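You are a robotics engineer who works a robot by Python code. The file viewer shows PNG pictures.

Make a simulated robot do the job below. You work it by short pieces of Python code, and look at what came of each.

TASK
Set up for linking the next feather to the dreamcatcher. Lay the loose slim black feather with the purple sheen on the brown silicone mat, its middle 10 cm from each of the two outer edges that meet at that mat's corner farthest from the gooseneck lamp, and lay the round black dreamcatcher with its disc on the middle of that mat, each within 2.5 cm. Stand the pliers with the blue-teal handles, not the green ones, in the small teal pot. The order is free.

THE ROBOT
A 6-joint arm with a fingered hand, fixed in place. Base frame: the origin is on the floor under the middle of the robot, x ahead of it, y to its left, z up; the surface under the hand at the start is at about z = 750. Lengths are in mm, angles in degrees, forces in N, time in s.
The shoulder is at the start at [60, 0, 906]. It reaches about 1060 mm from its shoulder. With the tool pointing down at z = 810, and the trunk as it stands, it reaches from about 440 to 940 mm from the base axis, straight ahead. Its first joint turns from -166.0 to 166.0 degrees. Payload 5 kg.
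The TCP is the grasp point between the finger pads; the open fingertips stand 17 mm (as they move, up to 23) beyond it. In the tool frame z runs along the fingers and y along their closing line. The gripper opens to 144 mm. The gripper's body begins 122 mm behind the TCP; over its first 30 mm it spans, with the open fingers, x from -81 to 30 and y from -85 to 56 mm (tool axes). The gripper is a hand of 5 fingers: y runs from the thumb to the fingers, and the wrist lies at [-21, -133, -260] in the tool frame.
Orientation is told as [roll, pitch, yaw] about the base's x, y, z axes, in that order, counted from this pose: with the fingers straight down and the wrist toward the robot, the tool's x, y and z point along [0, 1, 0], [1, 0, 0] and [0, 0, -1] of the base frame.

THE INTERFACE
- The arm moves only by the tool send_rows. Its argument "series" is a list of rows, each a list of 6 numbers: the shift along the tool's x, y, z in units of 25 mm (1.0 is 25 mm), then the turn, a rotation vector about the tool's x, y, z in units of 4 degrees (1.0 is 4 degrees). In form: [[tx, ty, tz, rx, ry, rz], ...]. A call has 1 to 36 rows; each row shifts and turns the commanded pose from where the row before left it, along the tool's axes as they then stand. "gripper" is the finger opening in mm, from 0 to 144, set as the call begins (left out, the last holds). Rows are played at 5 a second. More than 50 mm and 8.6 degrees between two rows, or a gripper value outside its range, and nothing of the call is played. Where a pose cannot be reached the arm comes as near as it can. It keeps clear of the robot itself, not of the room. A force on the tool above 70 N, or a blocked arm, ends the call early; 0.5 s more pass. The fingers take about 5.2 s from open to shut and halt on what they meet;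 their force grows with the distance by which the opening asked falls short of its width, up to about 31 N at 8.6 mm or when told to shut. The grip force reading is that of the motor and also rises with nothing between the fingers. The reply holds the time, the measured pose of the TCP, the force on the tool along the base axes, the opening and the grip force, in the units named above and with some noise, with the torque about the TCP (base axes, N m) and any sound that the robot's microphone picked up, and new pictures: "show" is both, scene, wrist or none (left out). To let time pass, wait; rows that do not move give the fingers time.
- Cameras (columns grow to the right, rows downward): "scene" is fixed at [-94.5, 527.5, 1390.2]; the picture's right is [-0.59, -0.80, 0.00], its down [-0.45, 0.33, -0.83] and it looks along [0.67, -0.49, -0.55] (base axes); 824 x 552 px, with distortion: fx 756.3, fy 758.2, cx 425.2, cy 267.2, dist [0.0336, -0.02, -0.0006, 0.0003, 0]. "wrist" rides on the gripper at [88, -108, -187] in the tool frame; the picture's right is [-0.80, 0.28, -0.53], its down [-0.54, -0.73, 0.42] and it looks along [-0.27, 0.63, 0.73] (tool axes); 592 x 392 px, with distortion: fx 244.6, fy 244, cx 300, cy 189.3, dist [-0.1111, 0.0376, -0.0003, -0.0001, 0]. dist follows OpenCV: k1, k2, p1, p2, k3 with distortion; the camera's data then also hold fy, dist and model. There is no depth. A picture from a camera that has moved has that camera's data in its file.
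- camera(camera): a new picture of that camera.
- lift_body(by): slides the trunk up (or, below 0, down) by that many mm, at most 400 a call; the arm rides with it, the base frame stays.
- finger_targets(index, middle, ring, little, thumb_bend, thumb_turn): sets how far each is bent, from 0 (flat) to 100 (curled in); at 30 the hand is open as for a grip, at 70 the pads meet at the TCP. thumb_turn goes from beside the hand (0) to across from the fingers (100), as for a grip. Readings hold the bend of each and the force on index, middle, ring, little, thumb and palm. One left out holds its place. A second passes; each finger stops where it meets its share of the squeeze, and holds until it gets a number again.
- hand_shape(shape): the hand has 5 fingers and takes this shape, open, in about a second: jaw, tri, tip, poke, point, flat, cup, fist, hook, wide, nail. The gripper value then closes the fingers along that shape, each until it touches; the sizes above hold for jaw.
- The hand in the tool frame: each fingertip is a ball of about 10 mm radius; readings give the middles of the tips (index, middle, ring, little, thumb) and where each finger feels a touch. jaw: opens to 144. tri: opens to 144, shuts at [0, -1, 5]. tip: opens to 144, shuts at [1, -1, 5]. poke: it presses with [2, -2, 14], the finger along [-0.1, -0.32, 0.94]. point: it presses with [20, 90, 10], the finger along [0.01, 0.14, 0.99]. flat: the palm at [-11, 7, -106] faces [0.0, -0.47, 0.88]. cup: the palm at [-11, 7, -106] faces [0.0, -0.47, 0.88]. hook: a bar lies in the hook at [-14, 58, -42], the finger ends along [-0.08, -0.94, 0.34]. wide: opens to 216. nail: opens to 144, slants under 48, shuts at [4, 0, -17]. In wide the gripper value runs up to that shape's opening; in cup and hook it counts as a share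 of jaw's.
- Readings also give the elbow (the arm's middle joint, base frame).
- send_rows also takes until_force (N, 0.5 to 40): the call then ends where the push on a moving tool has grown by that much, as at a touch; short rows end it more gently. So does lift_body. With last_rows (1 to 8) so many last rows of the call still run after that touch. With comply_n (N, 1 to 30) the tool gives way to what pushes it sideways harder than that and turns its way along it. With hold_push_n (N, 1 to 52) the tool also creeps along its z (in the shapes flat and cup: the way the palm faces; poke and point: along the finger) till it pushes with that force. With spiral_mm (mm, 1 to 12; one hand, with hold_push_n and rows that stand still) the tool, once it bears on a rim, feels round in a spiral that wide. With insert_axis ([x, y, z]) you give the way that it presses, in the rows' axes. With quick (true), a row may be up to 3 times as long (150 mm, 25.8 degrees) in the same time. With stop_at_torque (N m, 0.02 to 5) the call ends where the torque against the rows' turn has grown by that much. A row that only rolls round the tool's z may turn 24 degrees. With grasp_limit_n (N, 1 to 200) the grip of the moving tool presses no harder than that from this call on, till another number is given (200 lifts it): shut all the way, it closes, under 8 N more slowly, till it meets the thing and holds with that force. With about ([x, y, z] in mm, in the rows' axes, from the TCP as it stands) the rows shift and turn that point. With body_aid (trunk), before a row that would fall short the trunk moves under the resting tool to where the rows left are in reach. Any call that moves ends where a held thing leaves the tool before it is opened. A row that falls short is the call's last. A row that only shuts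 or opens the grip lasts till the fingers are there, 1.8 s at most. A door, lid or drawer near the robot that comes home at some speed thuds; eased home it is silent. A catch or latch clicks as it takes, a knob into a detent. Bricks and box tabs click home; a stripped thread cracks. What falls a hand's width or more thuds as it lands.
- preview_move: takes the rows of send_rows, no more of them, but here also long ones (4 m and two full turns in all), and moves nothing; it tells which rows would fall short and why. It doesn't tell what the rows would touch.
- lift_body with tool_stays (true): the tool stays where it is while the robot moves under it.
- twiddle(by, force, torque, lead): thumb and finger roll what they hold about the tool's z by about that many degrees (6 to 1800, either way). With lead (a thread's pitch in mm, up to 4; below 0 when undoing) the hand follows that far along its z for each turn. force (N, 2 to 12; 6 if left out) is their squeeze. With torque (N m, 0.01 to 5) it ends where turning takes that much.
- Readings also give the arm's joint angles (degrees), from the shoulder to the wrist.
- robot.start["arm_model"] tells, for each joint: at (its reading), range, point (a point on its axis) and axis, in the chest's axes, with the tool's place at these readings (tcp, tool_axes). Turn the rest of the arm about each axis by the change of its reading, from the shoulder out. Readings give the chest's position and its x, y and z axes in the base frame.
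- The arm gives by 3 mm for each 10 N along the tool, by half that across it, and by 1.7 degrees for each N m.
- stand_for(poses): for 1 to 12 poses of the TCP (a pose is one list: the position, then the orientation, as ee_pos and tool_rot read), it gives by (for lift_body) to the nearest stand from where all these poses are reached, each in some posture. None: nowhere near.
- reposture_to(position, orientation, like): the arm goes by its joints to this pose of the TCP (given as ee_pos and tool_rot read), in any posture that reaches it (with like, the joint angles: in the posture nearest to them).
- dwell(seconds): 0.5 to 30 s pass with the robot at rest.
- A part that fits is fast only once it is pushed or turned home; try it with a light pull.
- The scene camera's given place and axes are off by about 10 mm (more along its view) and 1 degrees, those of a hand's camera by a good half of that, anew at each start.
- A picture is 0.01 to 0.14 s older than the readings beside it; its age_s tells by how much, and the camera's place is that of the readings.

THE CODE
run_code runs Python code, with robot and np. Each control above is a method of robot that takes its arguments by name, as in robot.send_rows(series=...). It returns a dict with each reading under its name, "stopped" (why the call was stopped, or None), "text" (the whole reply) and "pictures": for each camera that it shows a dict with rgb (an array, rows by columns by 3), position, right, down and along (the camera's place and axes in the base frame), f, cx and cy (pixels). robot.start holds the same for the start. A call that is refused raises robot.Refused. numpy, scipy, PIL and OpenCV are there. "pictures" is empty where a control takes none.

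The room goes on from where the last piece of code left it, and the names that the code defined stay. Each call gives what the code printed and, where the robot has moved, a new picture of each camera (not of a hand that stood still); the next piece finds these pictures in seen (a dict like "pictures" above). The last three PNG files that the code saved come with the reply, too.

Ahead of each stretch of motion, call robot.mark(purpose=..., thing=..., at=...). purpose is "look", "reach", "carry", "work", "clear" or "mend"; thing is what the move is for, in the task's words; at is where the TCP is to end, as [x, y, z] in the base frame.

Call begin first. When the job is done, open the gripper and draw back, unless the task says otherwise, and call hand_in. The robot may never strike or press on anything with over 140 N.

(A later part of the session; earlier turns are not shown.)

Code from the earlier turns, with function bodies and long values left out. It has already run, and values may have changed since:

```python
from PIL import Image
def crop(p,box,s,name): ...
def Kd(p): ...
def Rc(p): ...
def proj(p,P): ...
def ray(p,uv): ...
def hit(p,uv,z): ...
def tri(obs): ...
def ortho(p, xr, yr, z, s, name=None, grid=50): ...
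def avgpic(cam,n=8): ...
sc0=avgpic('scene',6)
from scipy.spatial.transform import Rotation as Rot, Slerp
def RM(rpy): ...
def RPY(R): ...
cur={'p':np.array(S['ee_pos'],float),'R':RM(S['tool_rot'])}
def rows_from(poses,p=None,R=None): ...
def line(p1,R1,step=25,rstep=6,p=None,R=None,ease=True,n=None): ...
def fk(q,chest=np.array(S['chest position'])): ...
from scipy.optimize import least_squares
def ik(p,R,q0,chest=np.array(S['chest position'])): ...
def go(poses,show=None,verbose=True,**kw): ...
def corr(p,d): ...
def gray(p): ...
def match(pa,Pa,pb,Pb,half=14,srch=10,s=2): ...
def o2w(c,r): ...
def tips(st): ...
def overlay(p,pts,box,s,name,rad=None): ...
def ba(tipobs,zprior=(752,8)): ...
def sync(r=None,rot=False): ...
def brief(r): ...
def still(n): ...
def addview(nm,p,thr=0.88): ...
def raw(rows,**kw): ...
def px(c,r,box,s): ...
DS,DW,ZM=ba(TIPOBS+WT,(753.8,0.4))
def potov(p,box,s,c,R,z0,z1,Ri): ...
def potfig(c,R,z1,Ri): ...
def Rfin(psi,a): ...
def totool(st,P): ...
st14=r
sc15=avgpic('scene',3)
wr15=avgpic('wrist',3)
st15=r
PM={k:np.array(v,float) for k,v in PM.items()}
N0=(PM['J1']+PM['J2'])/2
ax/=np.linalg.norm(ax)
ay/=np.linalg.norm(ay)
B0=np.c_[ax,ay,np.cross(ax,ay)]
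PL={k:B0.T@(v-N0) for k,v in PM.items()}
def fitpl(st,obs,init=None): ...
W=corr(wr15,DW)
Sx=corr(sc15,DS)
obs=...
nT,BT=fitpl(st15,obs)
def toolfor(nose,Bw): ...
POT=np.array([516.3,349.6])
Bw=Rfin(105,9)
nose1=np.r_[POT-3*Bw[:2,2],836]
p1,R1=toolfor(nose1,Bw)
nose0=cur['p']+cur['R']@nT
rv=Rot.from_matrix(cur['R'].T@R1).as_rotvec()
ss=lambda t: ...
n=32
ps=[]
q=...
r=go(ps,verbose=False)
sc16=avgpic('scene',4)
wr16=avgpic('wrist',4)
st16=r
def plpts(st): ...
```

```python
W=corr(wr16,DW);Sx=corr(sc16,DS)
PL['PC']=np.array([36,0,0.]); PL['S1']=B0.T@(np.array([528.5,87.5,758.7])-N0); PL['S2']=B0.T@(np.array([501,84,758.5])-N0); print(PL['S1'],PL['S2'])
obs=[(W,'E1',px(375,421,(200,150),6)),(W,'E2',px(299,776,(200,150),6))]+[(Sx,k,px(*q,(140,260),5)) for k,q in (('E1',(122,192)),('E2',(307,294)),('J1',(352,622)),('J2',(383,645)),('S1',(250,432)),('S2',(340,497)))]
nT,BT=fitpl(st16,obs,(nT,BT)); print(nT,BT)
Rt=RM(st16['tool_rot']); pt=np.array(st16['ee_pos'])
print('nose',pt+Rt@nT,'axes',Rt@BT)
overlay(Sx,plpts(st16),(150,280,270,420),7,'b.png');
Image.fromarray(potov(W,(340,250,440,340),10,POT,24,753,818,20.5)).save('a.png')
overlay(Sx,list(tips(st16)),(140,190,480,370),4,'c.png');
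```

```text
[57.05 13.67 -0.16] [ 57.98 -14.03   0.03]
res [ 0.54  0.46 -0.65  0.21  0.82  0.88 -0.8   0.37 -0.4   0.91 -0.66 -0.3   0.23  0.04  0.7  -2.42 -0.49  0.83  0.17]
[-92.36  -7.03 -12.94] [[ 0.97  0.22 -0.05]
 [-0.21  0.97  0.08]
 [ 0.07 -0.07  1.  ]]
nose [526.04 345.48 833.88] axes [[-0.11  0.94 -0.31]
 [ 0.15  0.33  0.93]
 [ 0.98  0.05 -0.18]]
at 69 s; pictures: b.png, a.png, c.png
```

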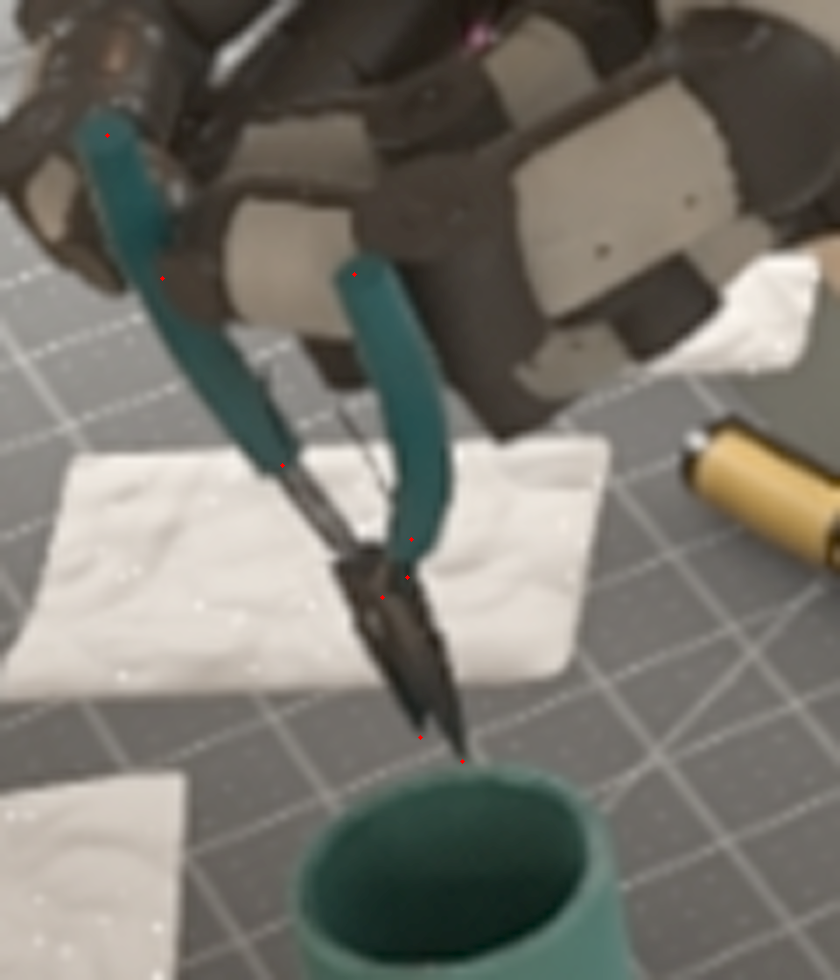

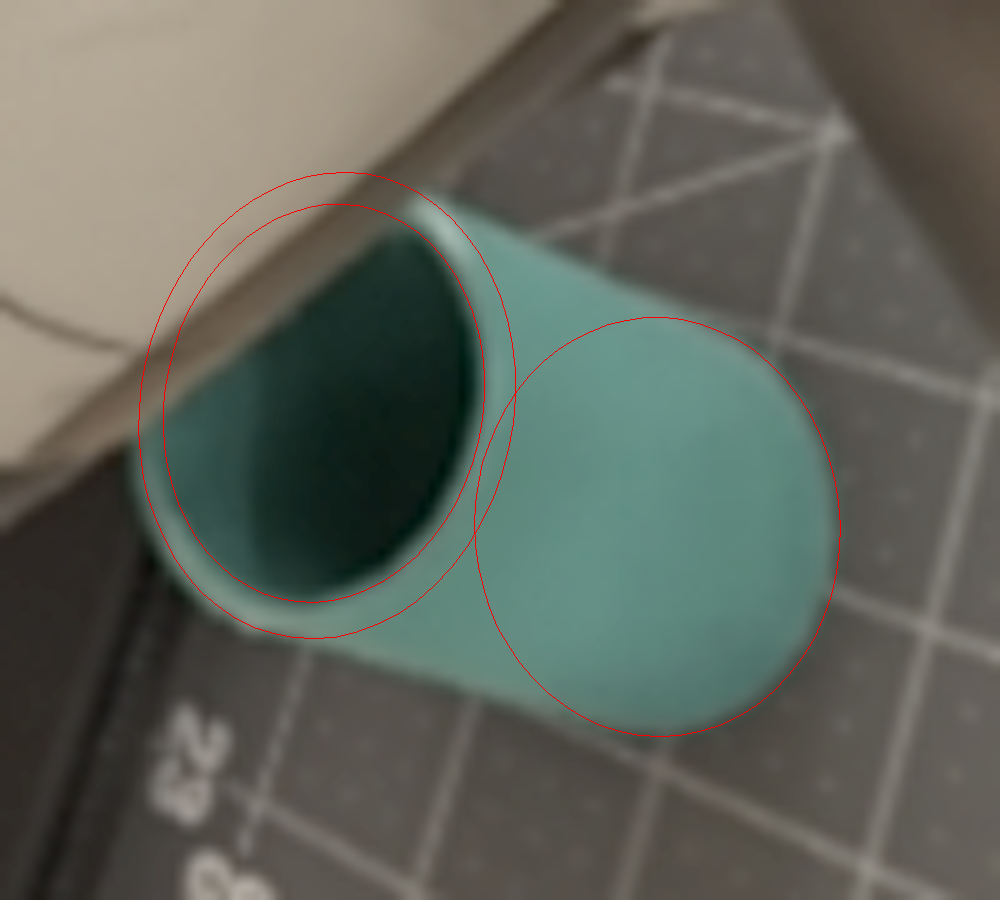

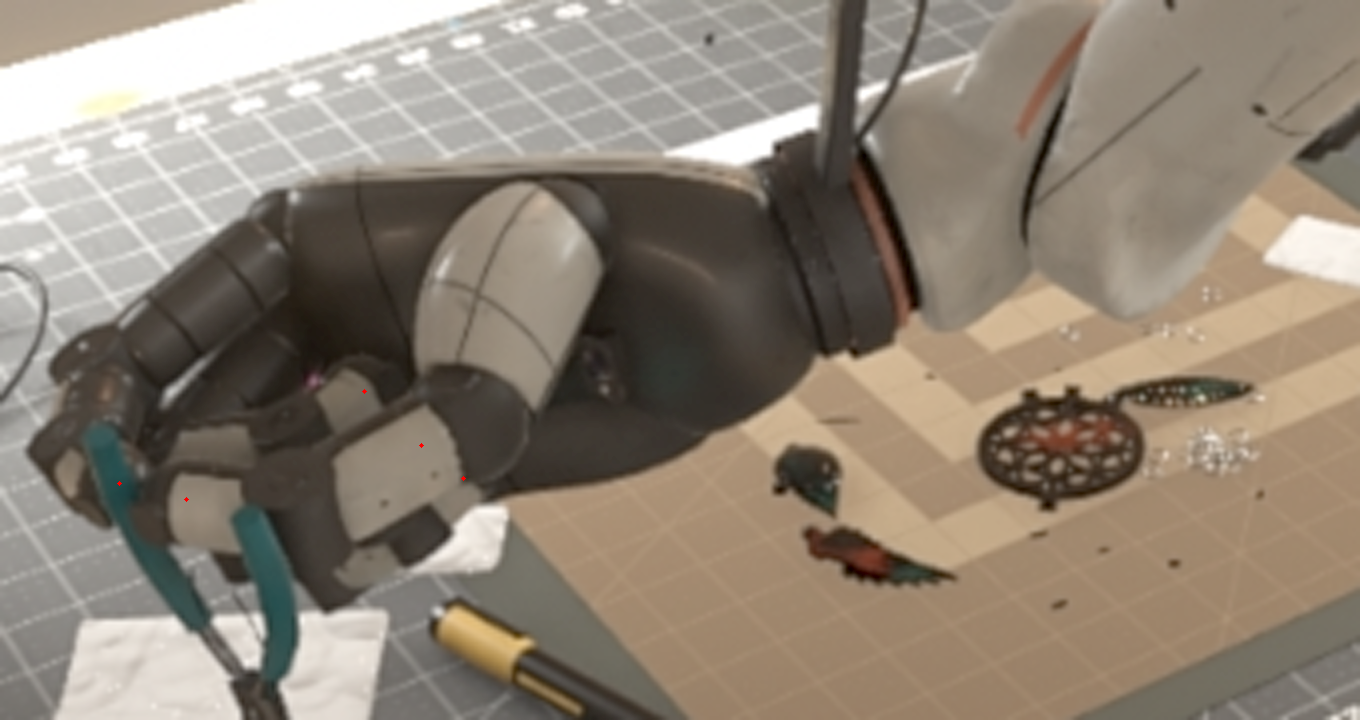

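```python
sync(st16,True)
axw=cur['R']@BT[:,0]
noseF=np.r_[POT,818]-axw*(818-757)/axw[2]; pF=noseF-cur['R']@nT; print(noseF,pF)
robot.mark(purpose='carry',thing='pliers with the blue-teal handles',at=[float(v) for v in pF])
nose0=cur['p']+cur['R']@nT
zz=np.array([831,825,818,810,802,794,786,780,777.])
kz=[757,818,nose0[2]]
way=np.c_[np.interp(zz,kz,[noseF[0],POT[0]+4,nose0[0]]),np.interp(zz,kz,[noseF[1],POT[1]-4,nose0[1]]),zz]
r=go([(w-cur['R']@nT,cur['R']) for w in way],verbose=False,until_force=2.5); brief(r)
sc17=avgpic('scene',4); wr17=avgpic('wrist',4); st17=r
overlay(corr(wr17,DW),plpts(st17),(230,170,420,330),6,'a.png');
overlay(corr(sc17,DS),plpts(st17),(150,320,280,470),7,'b.png');
```

```text
[522.87 340.03 757.  ] [535.33 370.25 844.62]
{'stopped': None, 'clock': 72.2, 'ee_pos': [534.7, 370.7, 866.1], 'tool_rot': [83.3, 10.0, 21.3], 'wrist_force': [0.2, 0.5, 0.0], 'ft_torque': [-0.01, -0.02, 0.04], 'finger_gap': 0.2, 'grip_force': 15.7, 'finger forces': [14.7, 0.0, 0.1, 0.0, 16.2, 0.0]} tips [5.1, 9.4, -15.4] [3.4, -12.8, -17.4]
    touch: [[1.9, 2.0, -9.2], -, -, -, [0.7, -5.6, -8.8]]
    joint angles: [-10.2, 25.1, 0.0, 119.4, 81.8, 78.6, -73.3]
at 72 s; pictures: scene, wrist, a.png, b.png
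```

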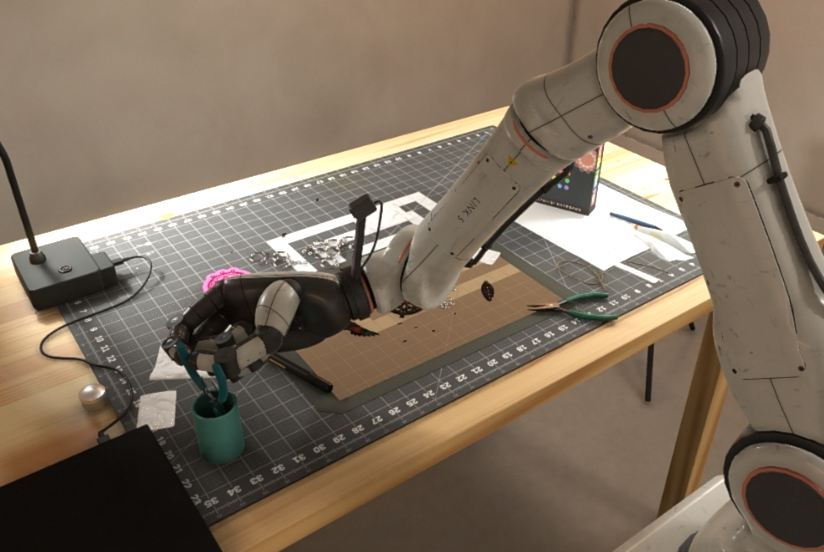

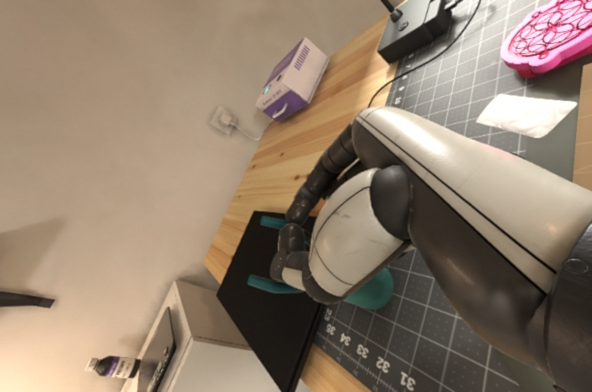

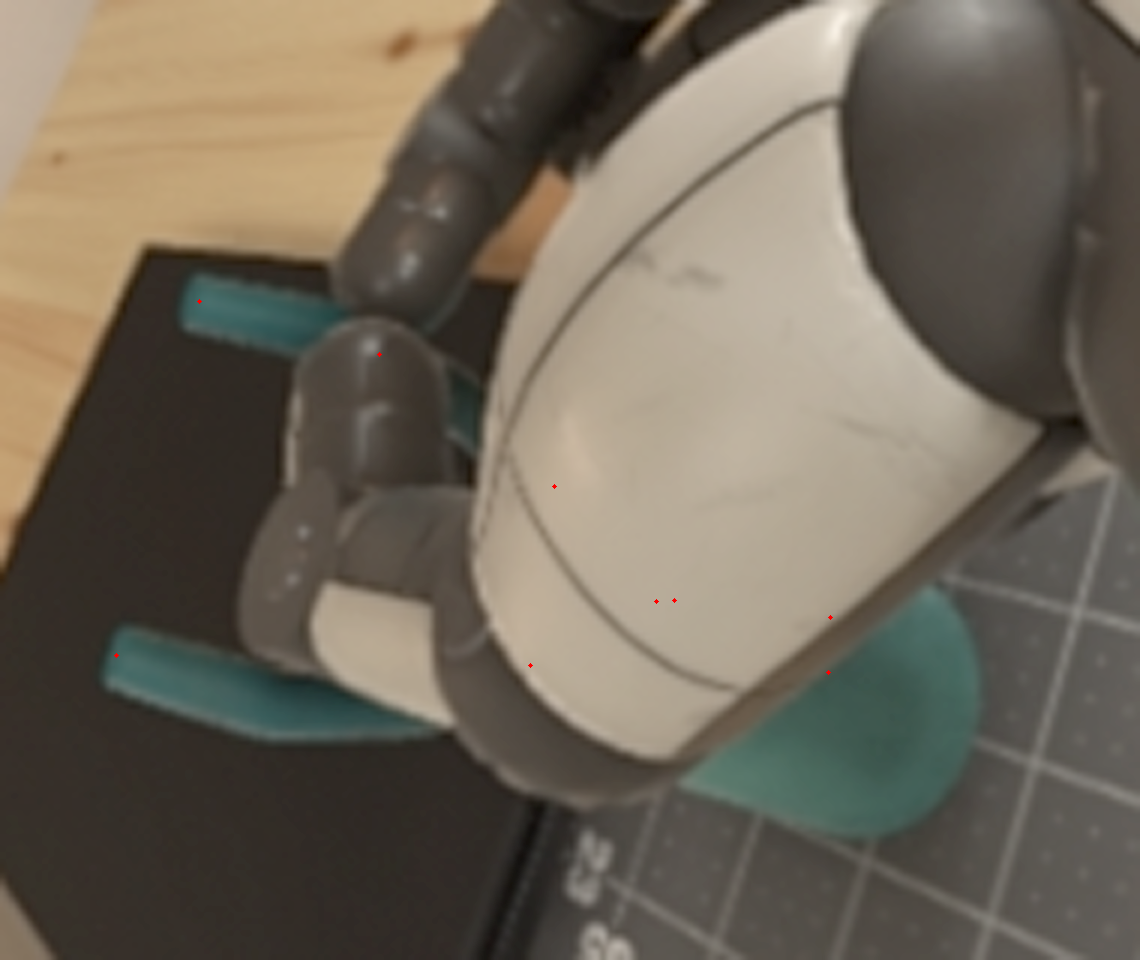

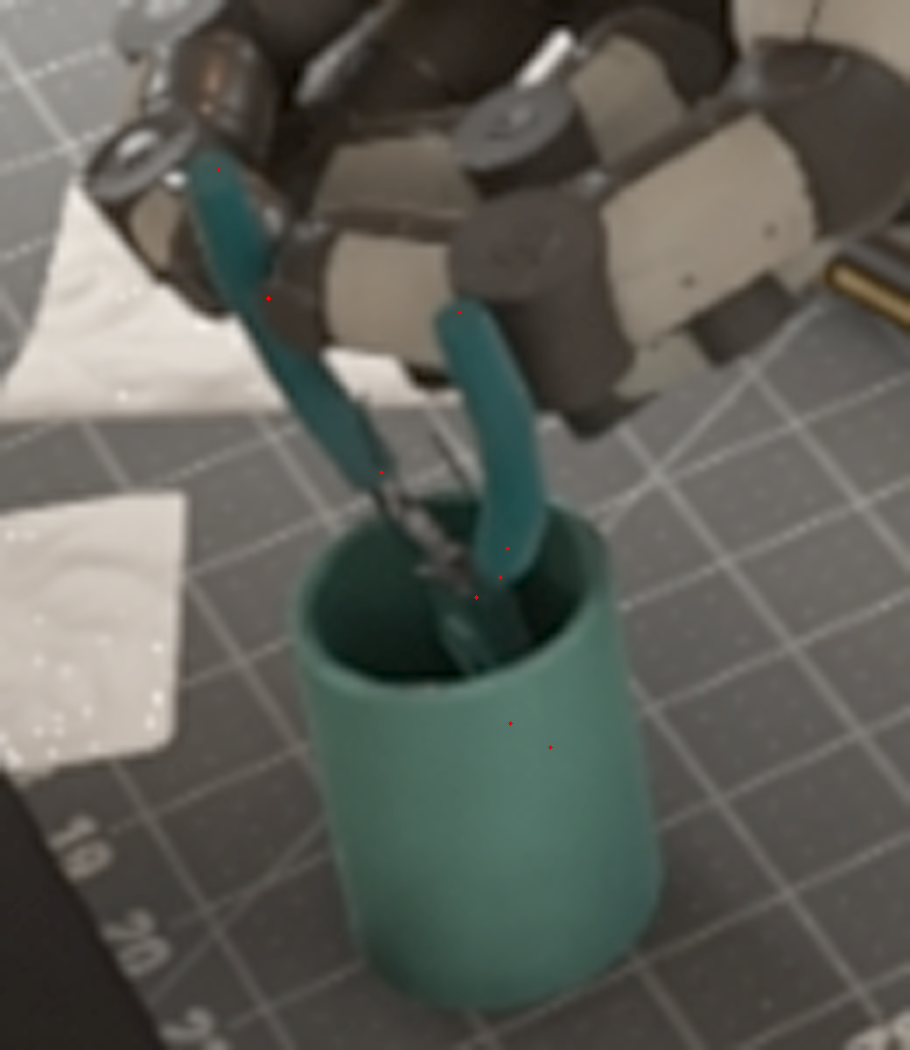

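```python
sync()
ps=line([535.0,370.4,853],cur['R'],n=3,ease=False); ps+=line([535.2,370.3,841],cur['R'],p=ps[-1][0],n=7,ease=False)
r=go(ps,verbose=False,until_force=2.0); brief(r)
sc18=avgpic('scene',4); wr18=avgpic('wrist',4); st18=r
print('nose',np.array(r['ee_pos'])+RM(r['tool_rot'])@nT)
overlay(corr(wr18,DW),plpts(st18),(230,170,420,330),6,'a.png');
overlay(corr(sc18,DS),plpts(st18),(150,320,280,470),7,'b.png');
```

```text
{'stopped': "stopped in row 6: the force on the tool changed by as much as was asked; the commanded pose now lies on the row's line, as far along as the tool got", 'clock': 73.9, 'ee_pos': [535.4, 371.0, 849.4], 'tool_rot': [83.3, 10.0, 21.3], 'wrist_force': [0.6, 0.7, 1.5], 'ft_torque': [0.0, 0.01, 0.01], 'finger_gap': 0.2, 'grip_force': 15.6, 'finger forces': [14.9, 0.0, 0.0, 0.1, 16.0, 0.0]} tips [5.1, 9.4, -15.4] [3.4, -12.8, -17.4]
    touch: [[2.0, 2.1, -9.6], -, -, -, [1.2, -5.7, -9.4]]
    joint angles: [-10.2, 27.1, 0.0, 119.4, 82.3, 79.2, -75.5]
    stopped in row 6: the force on the tool changed by as much as was asked; the commanded pose now lies on the row's line, as far along as the tool got
nose [522.94 340.78 761.78]
at 74 s; pictures: scene, wrist, a.png, b.png
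```

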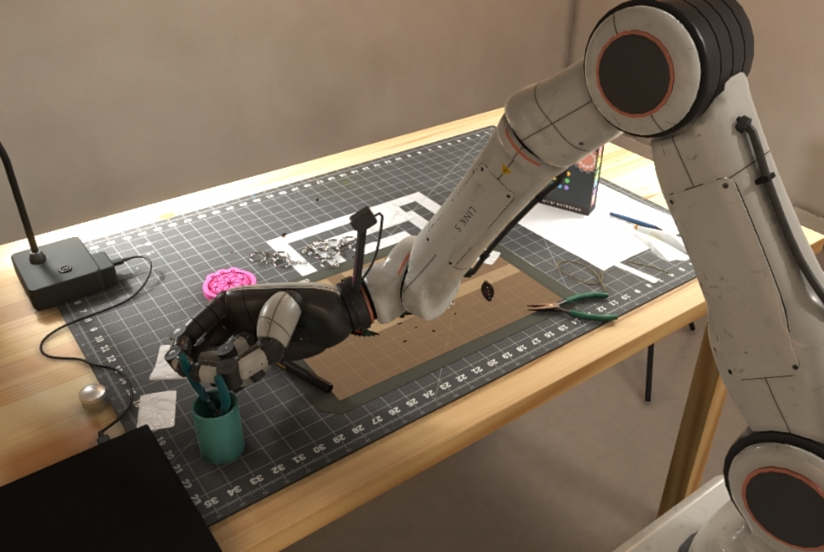

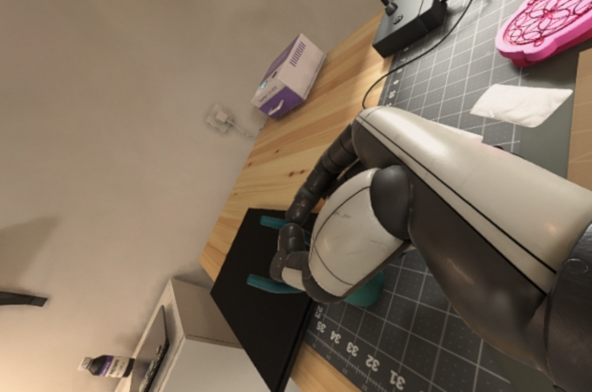

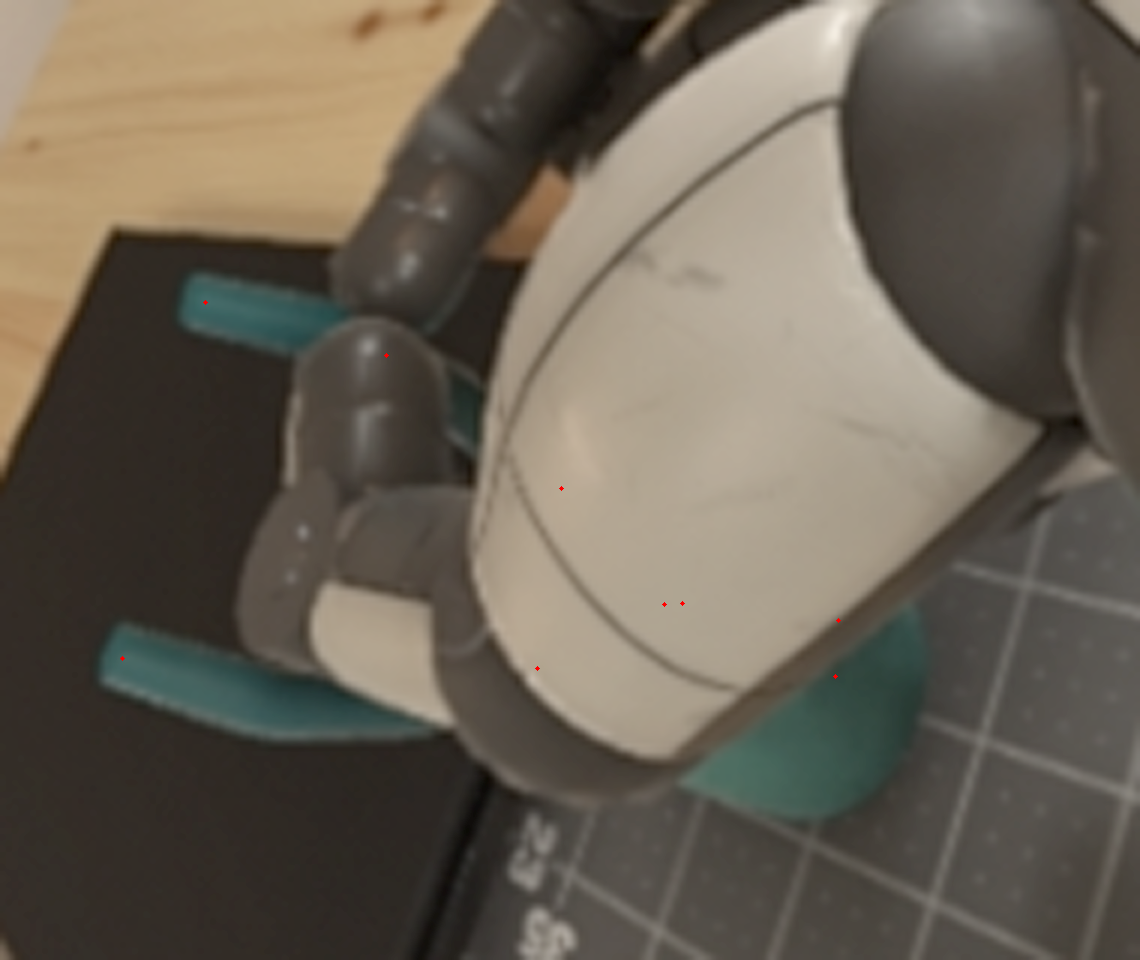

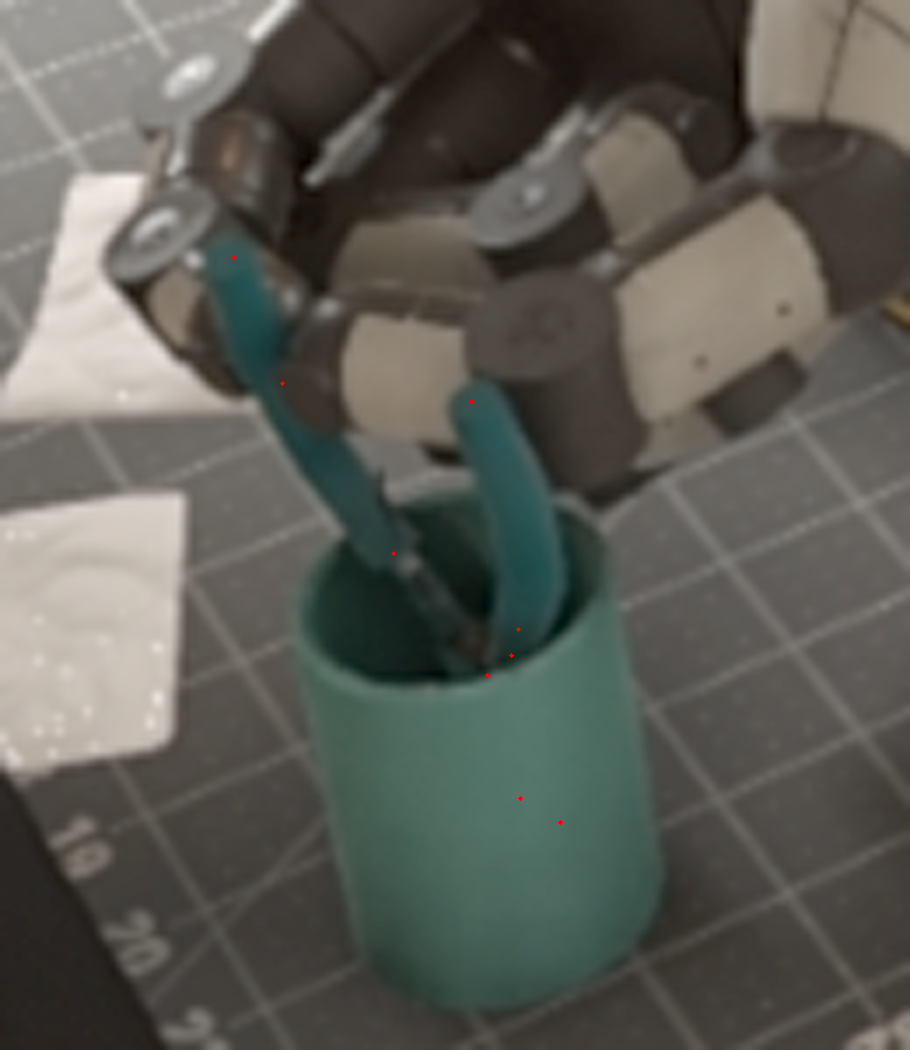

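```python
back=cur['p']-cur['R'][:,2]*45+[0,0,10]
robot.mark(purpose='clear',thing='pliers with the blue-teal handles',at=[float(v) for v in back])
r=go(still(1),verbose=False,gripper=24); brief(r)
sc19=avgpic('scene',4); wr19=avgpic('wrist',4); st19=r
overlay(corr(wr19,DW),plpts(st19),(230,170,420,330),6,'a.png');
overlay(corr(sc19,DS),plpts(st19),(150,320,280,470),7,'b.png');
```

```text
{'stopped': None, 'clock': 75.6, 'ee_pos': [535.5, 371.0, 849.2], 'tool_rot': [83.3, 10.0, 21.3], 'wrist_force': [-0.1, 0.2, 0.2], 'ft_torque': [-0.03, 0.0, -0.02], 'finger_gap': 23.8, 'grip_force': 0.0, 'finger forces': [0.0, 0.1, 0.0, 0.0, 0.1, 0.1]} tips [4.0, 23.0, -15.7] [3.2, -22.0, -16.4]
    mean force: [-0.07, 0.09, 0.33]
    joint angles: [-10.1, 27.1, 0.0, 119.4, 82.3, 79.2, -75.5]
at 76 s; pictures: scene, wrist, a.png, b.png
```

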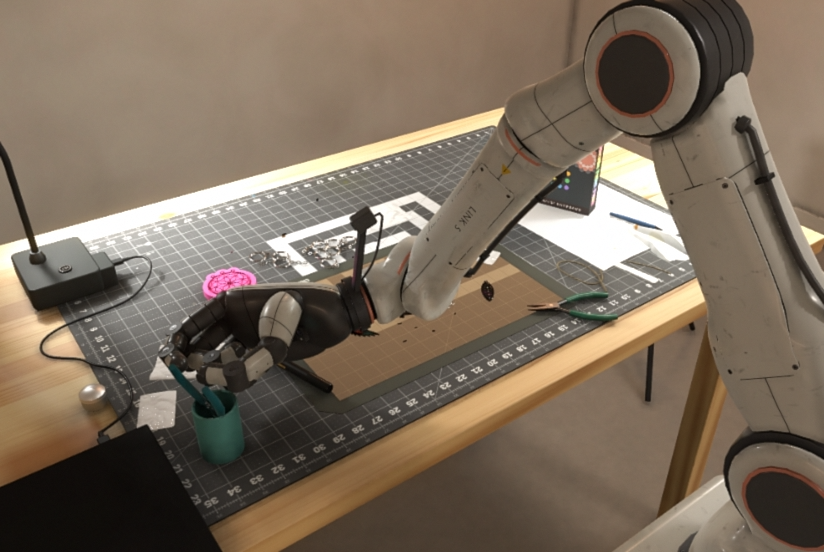

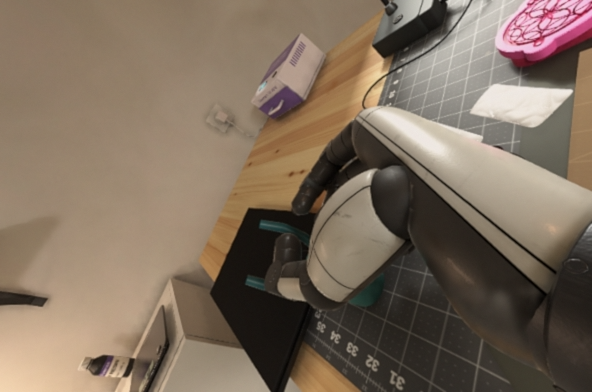

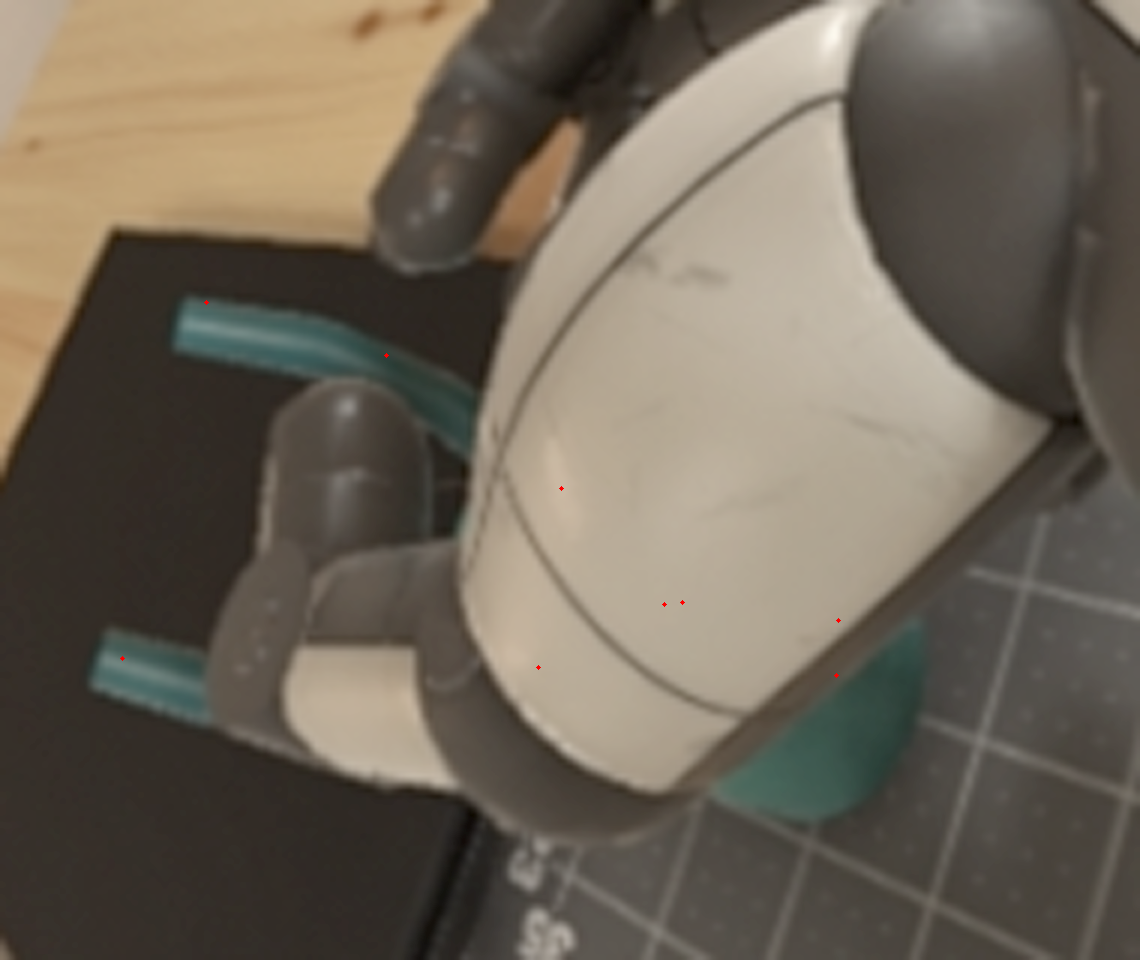

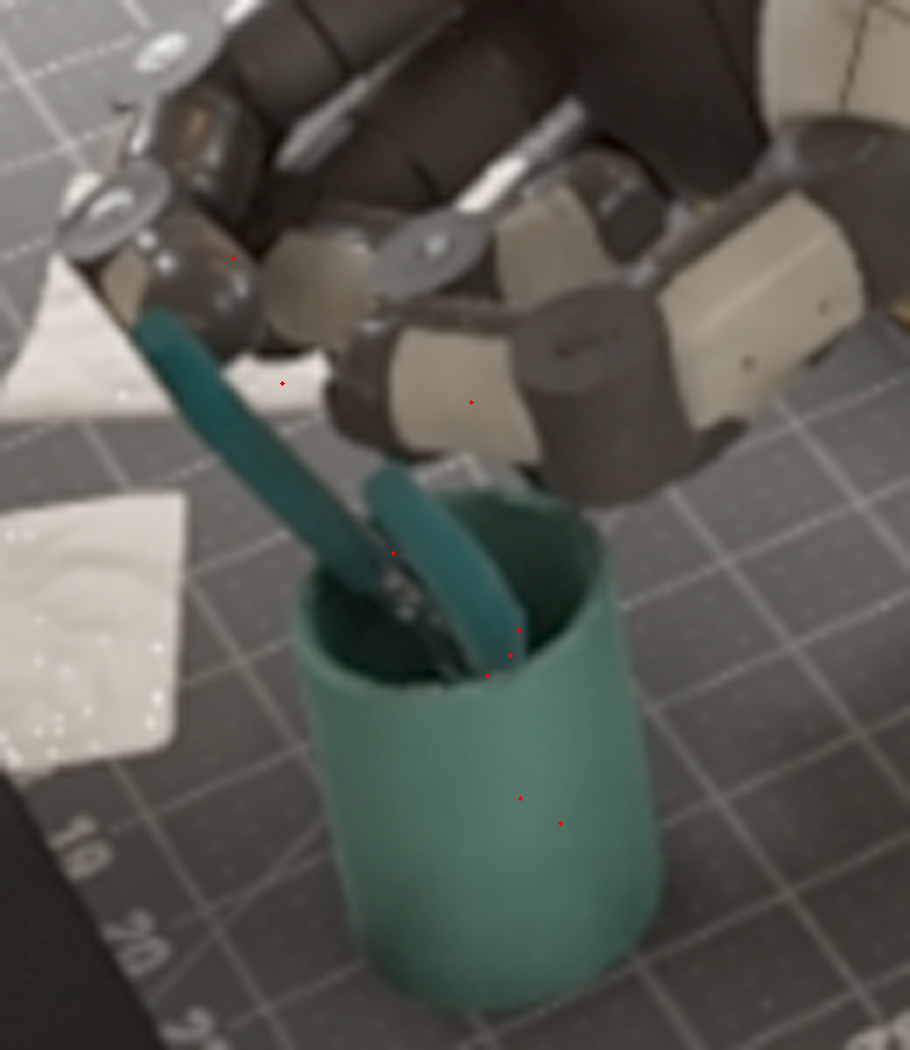

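```python
W=corr(wr19,DW);Sx=corr(sc19,DS)
obs=[(W,'E1',px(188,325,(230,170),6)),(W,'E2',px(104,660,(230,170),6))]+[(Sx,k,px(*q,(150,320),7)) for k,q in (('E1',(157,331)),('E2',(388,486)),('S1',(368,580)))]
n0=np.array([523,341,761.]); Bw0=RM(st19['tool_rot'])@BT
def f(x):
    B=Rot.from_rotvec(x[3:]).as_matrix()@Bw0
    return np.concatenate([proj(p,n0+x[:3]+B@PL[k])[0]-uv for p,k,uv in obs])
s=least_squares(f,np.zeros(6)); B=Rot.from_rotvec(s.x[3:]).as_matrix()@Bw0
print(s.fun,'nose',n0+s.x[:3],'lean',np.degrees(np.arccos(B[2,0])),'mid',n0+s.x[:3]+B[:,0]*60)
sync(st19,True)
P0=cur['p'].copy(); P1=P0-cur['R'][:,2]*70+[0,0,10]; P2=P0-cur['R'][:,2]*95+[0,0,150]
Rend=cur['R']@Rot.from_rotvec(0.3*Rot.from_matrix(cur['R'].T@RM([0,0,20])).as_rotvec()).as_matrix()
rv=Rot.from_matrix(cur['R'].T@Rend).as_rotvec()
ps=[]
for i in range(1,15):
    t=ss(i/14); ps.append(((1-t)**2*P0+2*t*(1-t)*P1+t*t*P2,cur['R']@Rot.from_rotvec(rv*t*t).as_matrix()))
print(P2,robot.preview_move(series=rows_from(ps))['text'])
```

```text
[ 0.06  0.23  0.19  0.28 -0.13 -0.21 -0.32 -0.3   0.01  0.01] nose [524.47 337.48 761.43] lean 19.513716463177094 mid [515.72 355.51 817.98]
[ 571.57  283.79 1010.12] every row is in reach
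fingertips at the last pose, as now bent (base frame): [[598.0, 282.0, 1019.0], [591.0, 223.0, 1035.0], [592.0, 201.0, 1024.0], [596.0, 184.0, 1015.0], [555.0, 265.0, 1025.0]]
at 76 s; pictures: scene, wrist
```

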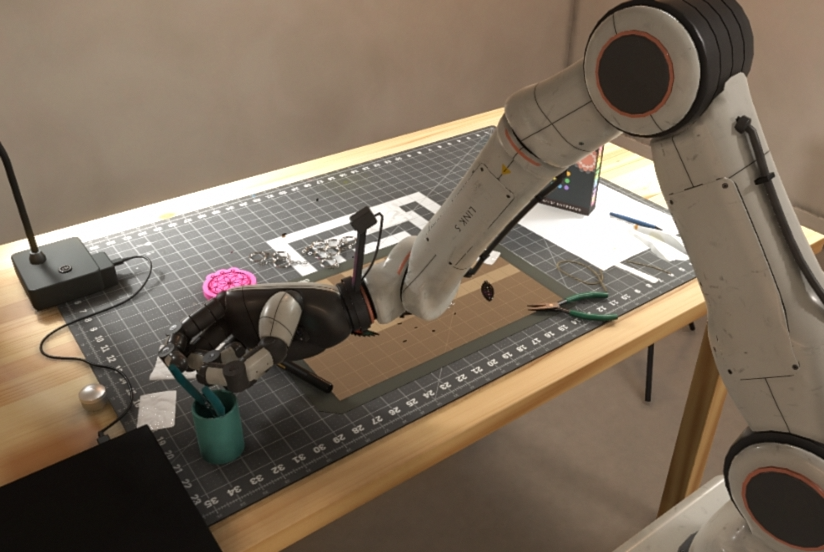

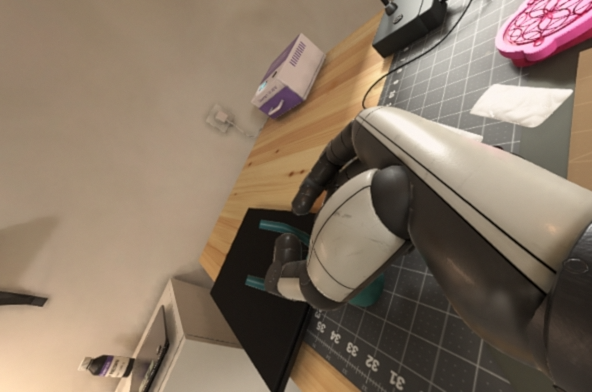

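```python
robot.mark(purpose='clear',thing='pliers with the blue-teal handles',at=[float(v) for v in P2])
r=go(ps,verbose=False,gripper=90); brief(r)
scE=avgpic('scene',6)
ortho(corr(scE,DS),(420,820),(-230,430),ZM+1,2,'a.png')
d=np.abs(scE['rgb'].astype(int)-sc0['rgb']).max(2); Image.fromarray(np.clip(d*4,0,255).astype(np.uint8)).resize((1236,828)).save('b.png')
overlay(corr(scE,DS),[],(140,230,640,480),2,'c.png');
```

```text
{'stopped': None, 'clock': 78.9, 'ee_pos': [570.8, 283.4, 1010.7], 'tool_rot': [57.9, 7.4, 19.7], 'wrist_force': [-0.4, -0.7, -0.8], 'ft_torque': [0.01, 0.02, -0.02], 'finger_gap': 89.9, 'grip_force': 0.1, 'finger forces': [0.0, 0.1, 0.1, 0.1, 0.1, 0.0]} tips [-0.6, 55.3, 4.7] [-0.4, -55.6, 4.4]
    joint angles: [-3.1, 6.7, 0.0, 103.5, 46.3, 72.1, -42.5]
at 79 s; pictures: scene, wrist, a.png, b.png, c.png
```

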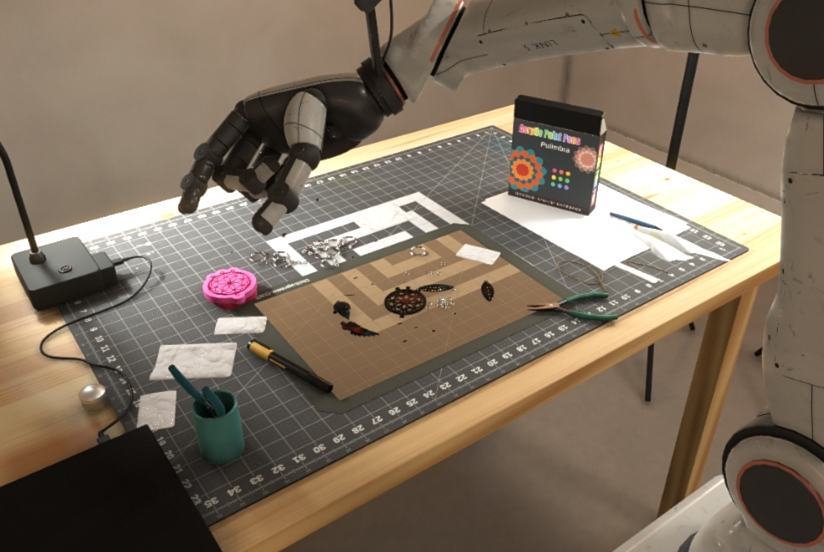

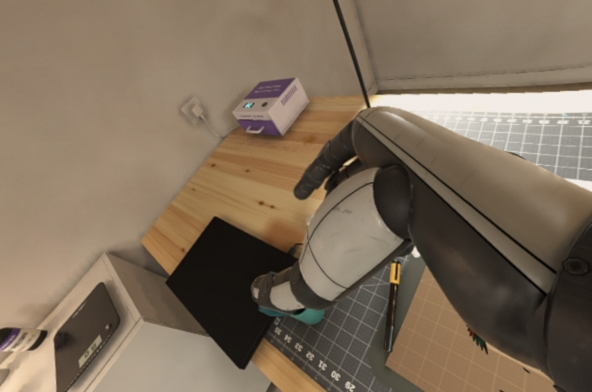

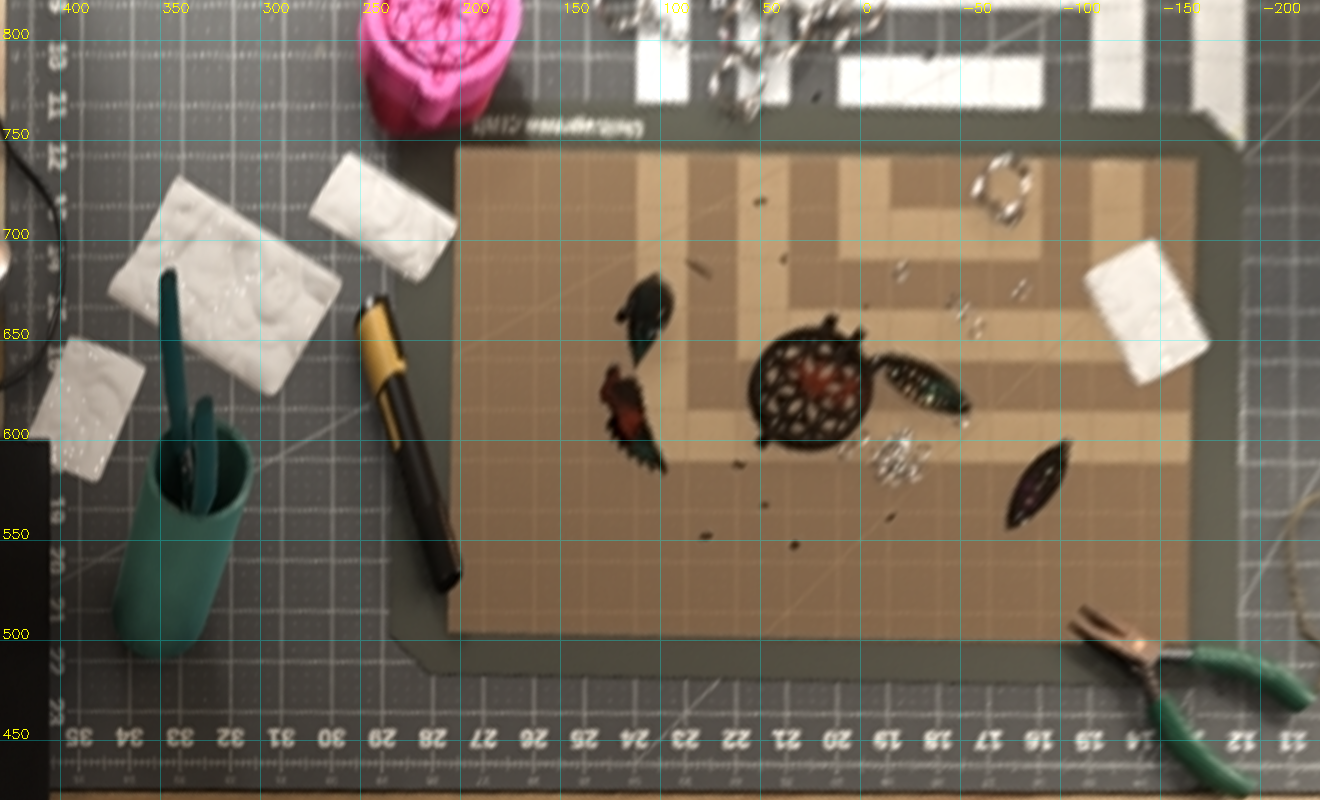

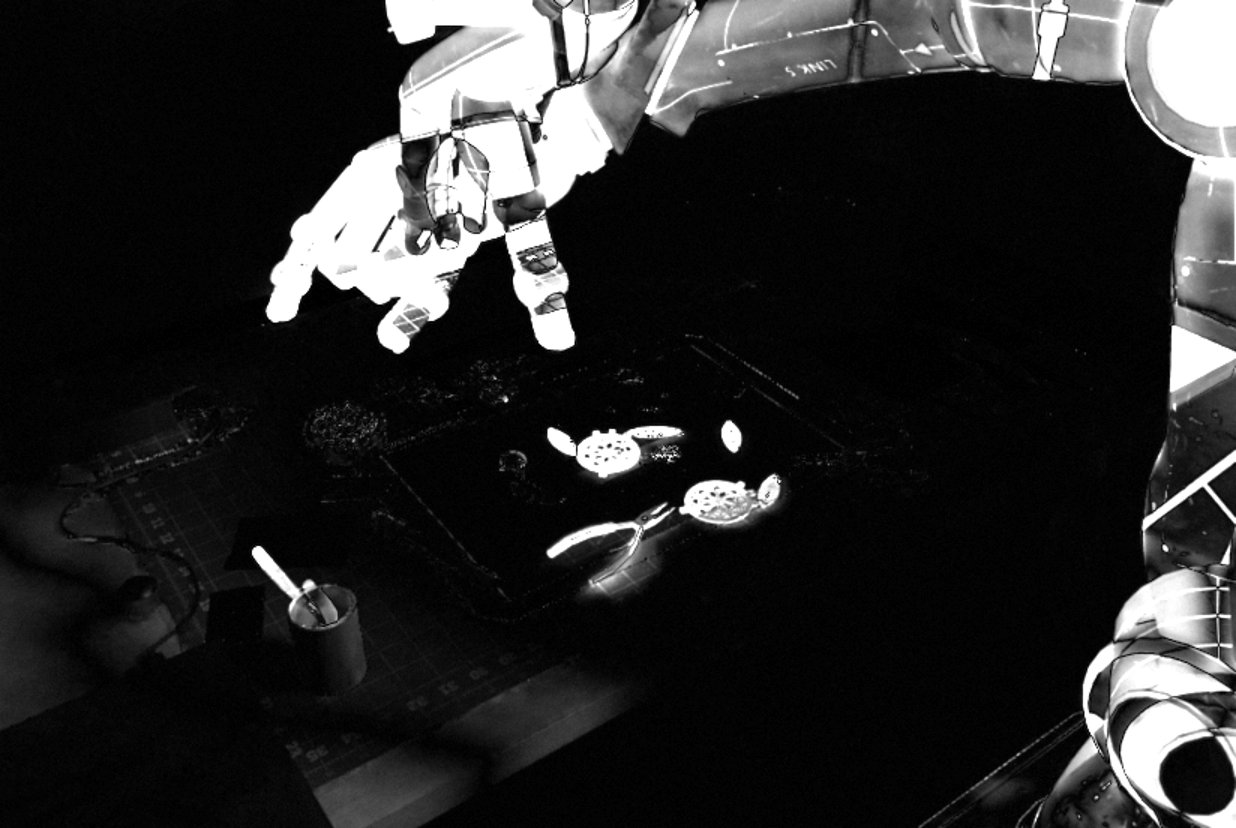

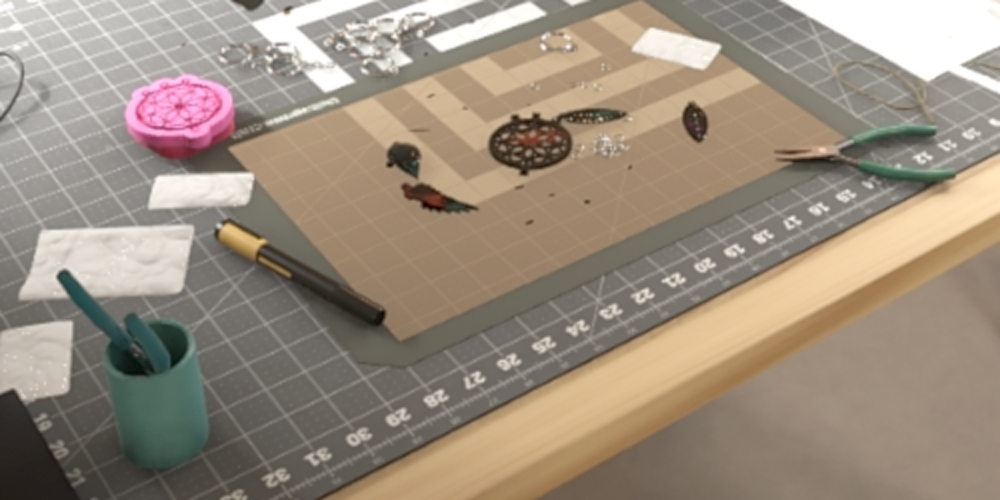

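Request:
hand_in()

```text
Handed in.
```

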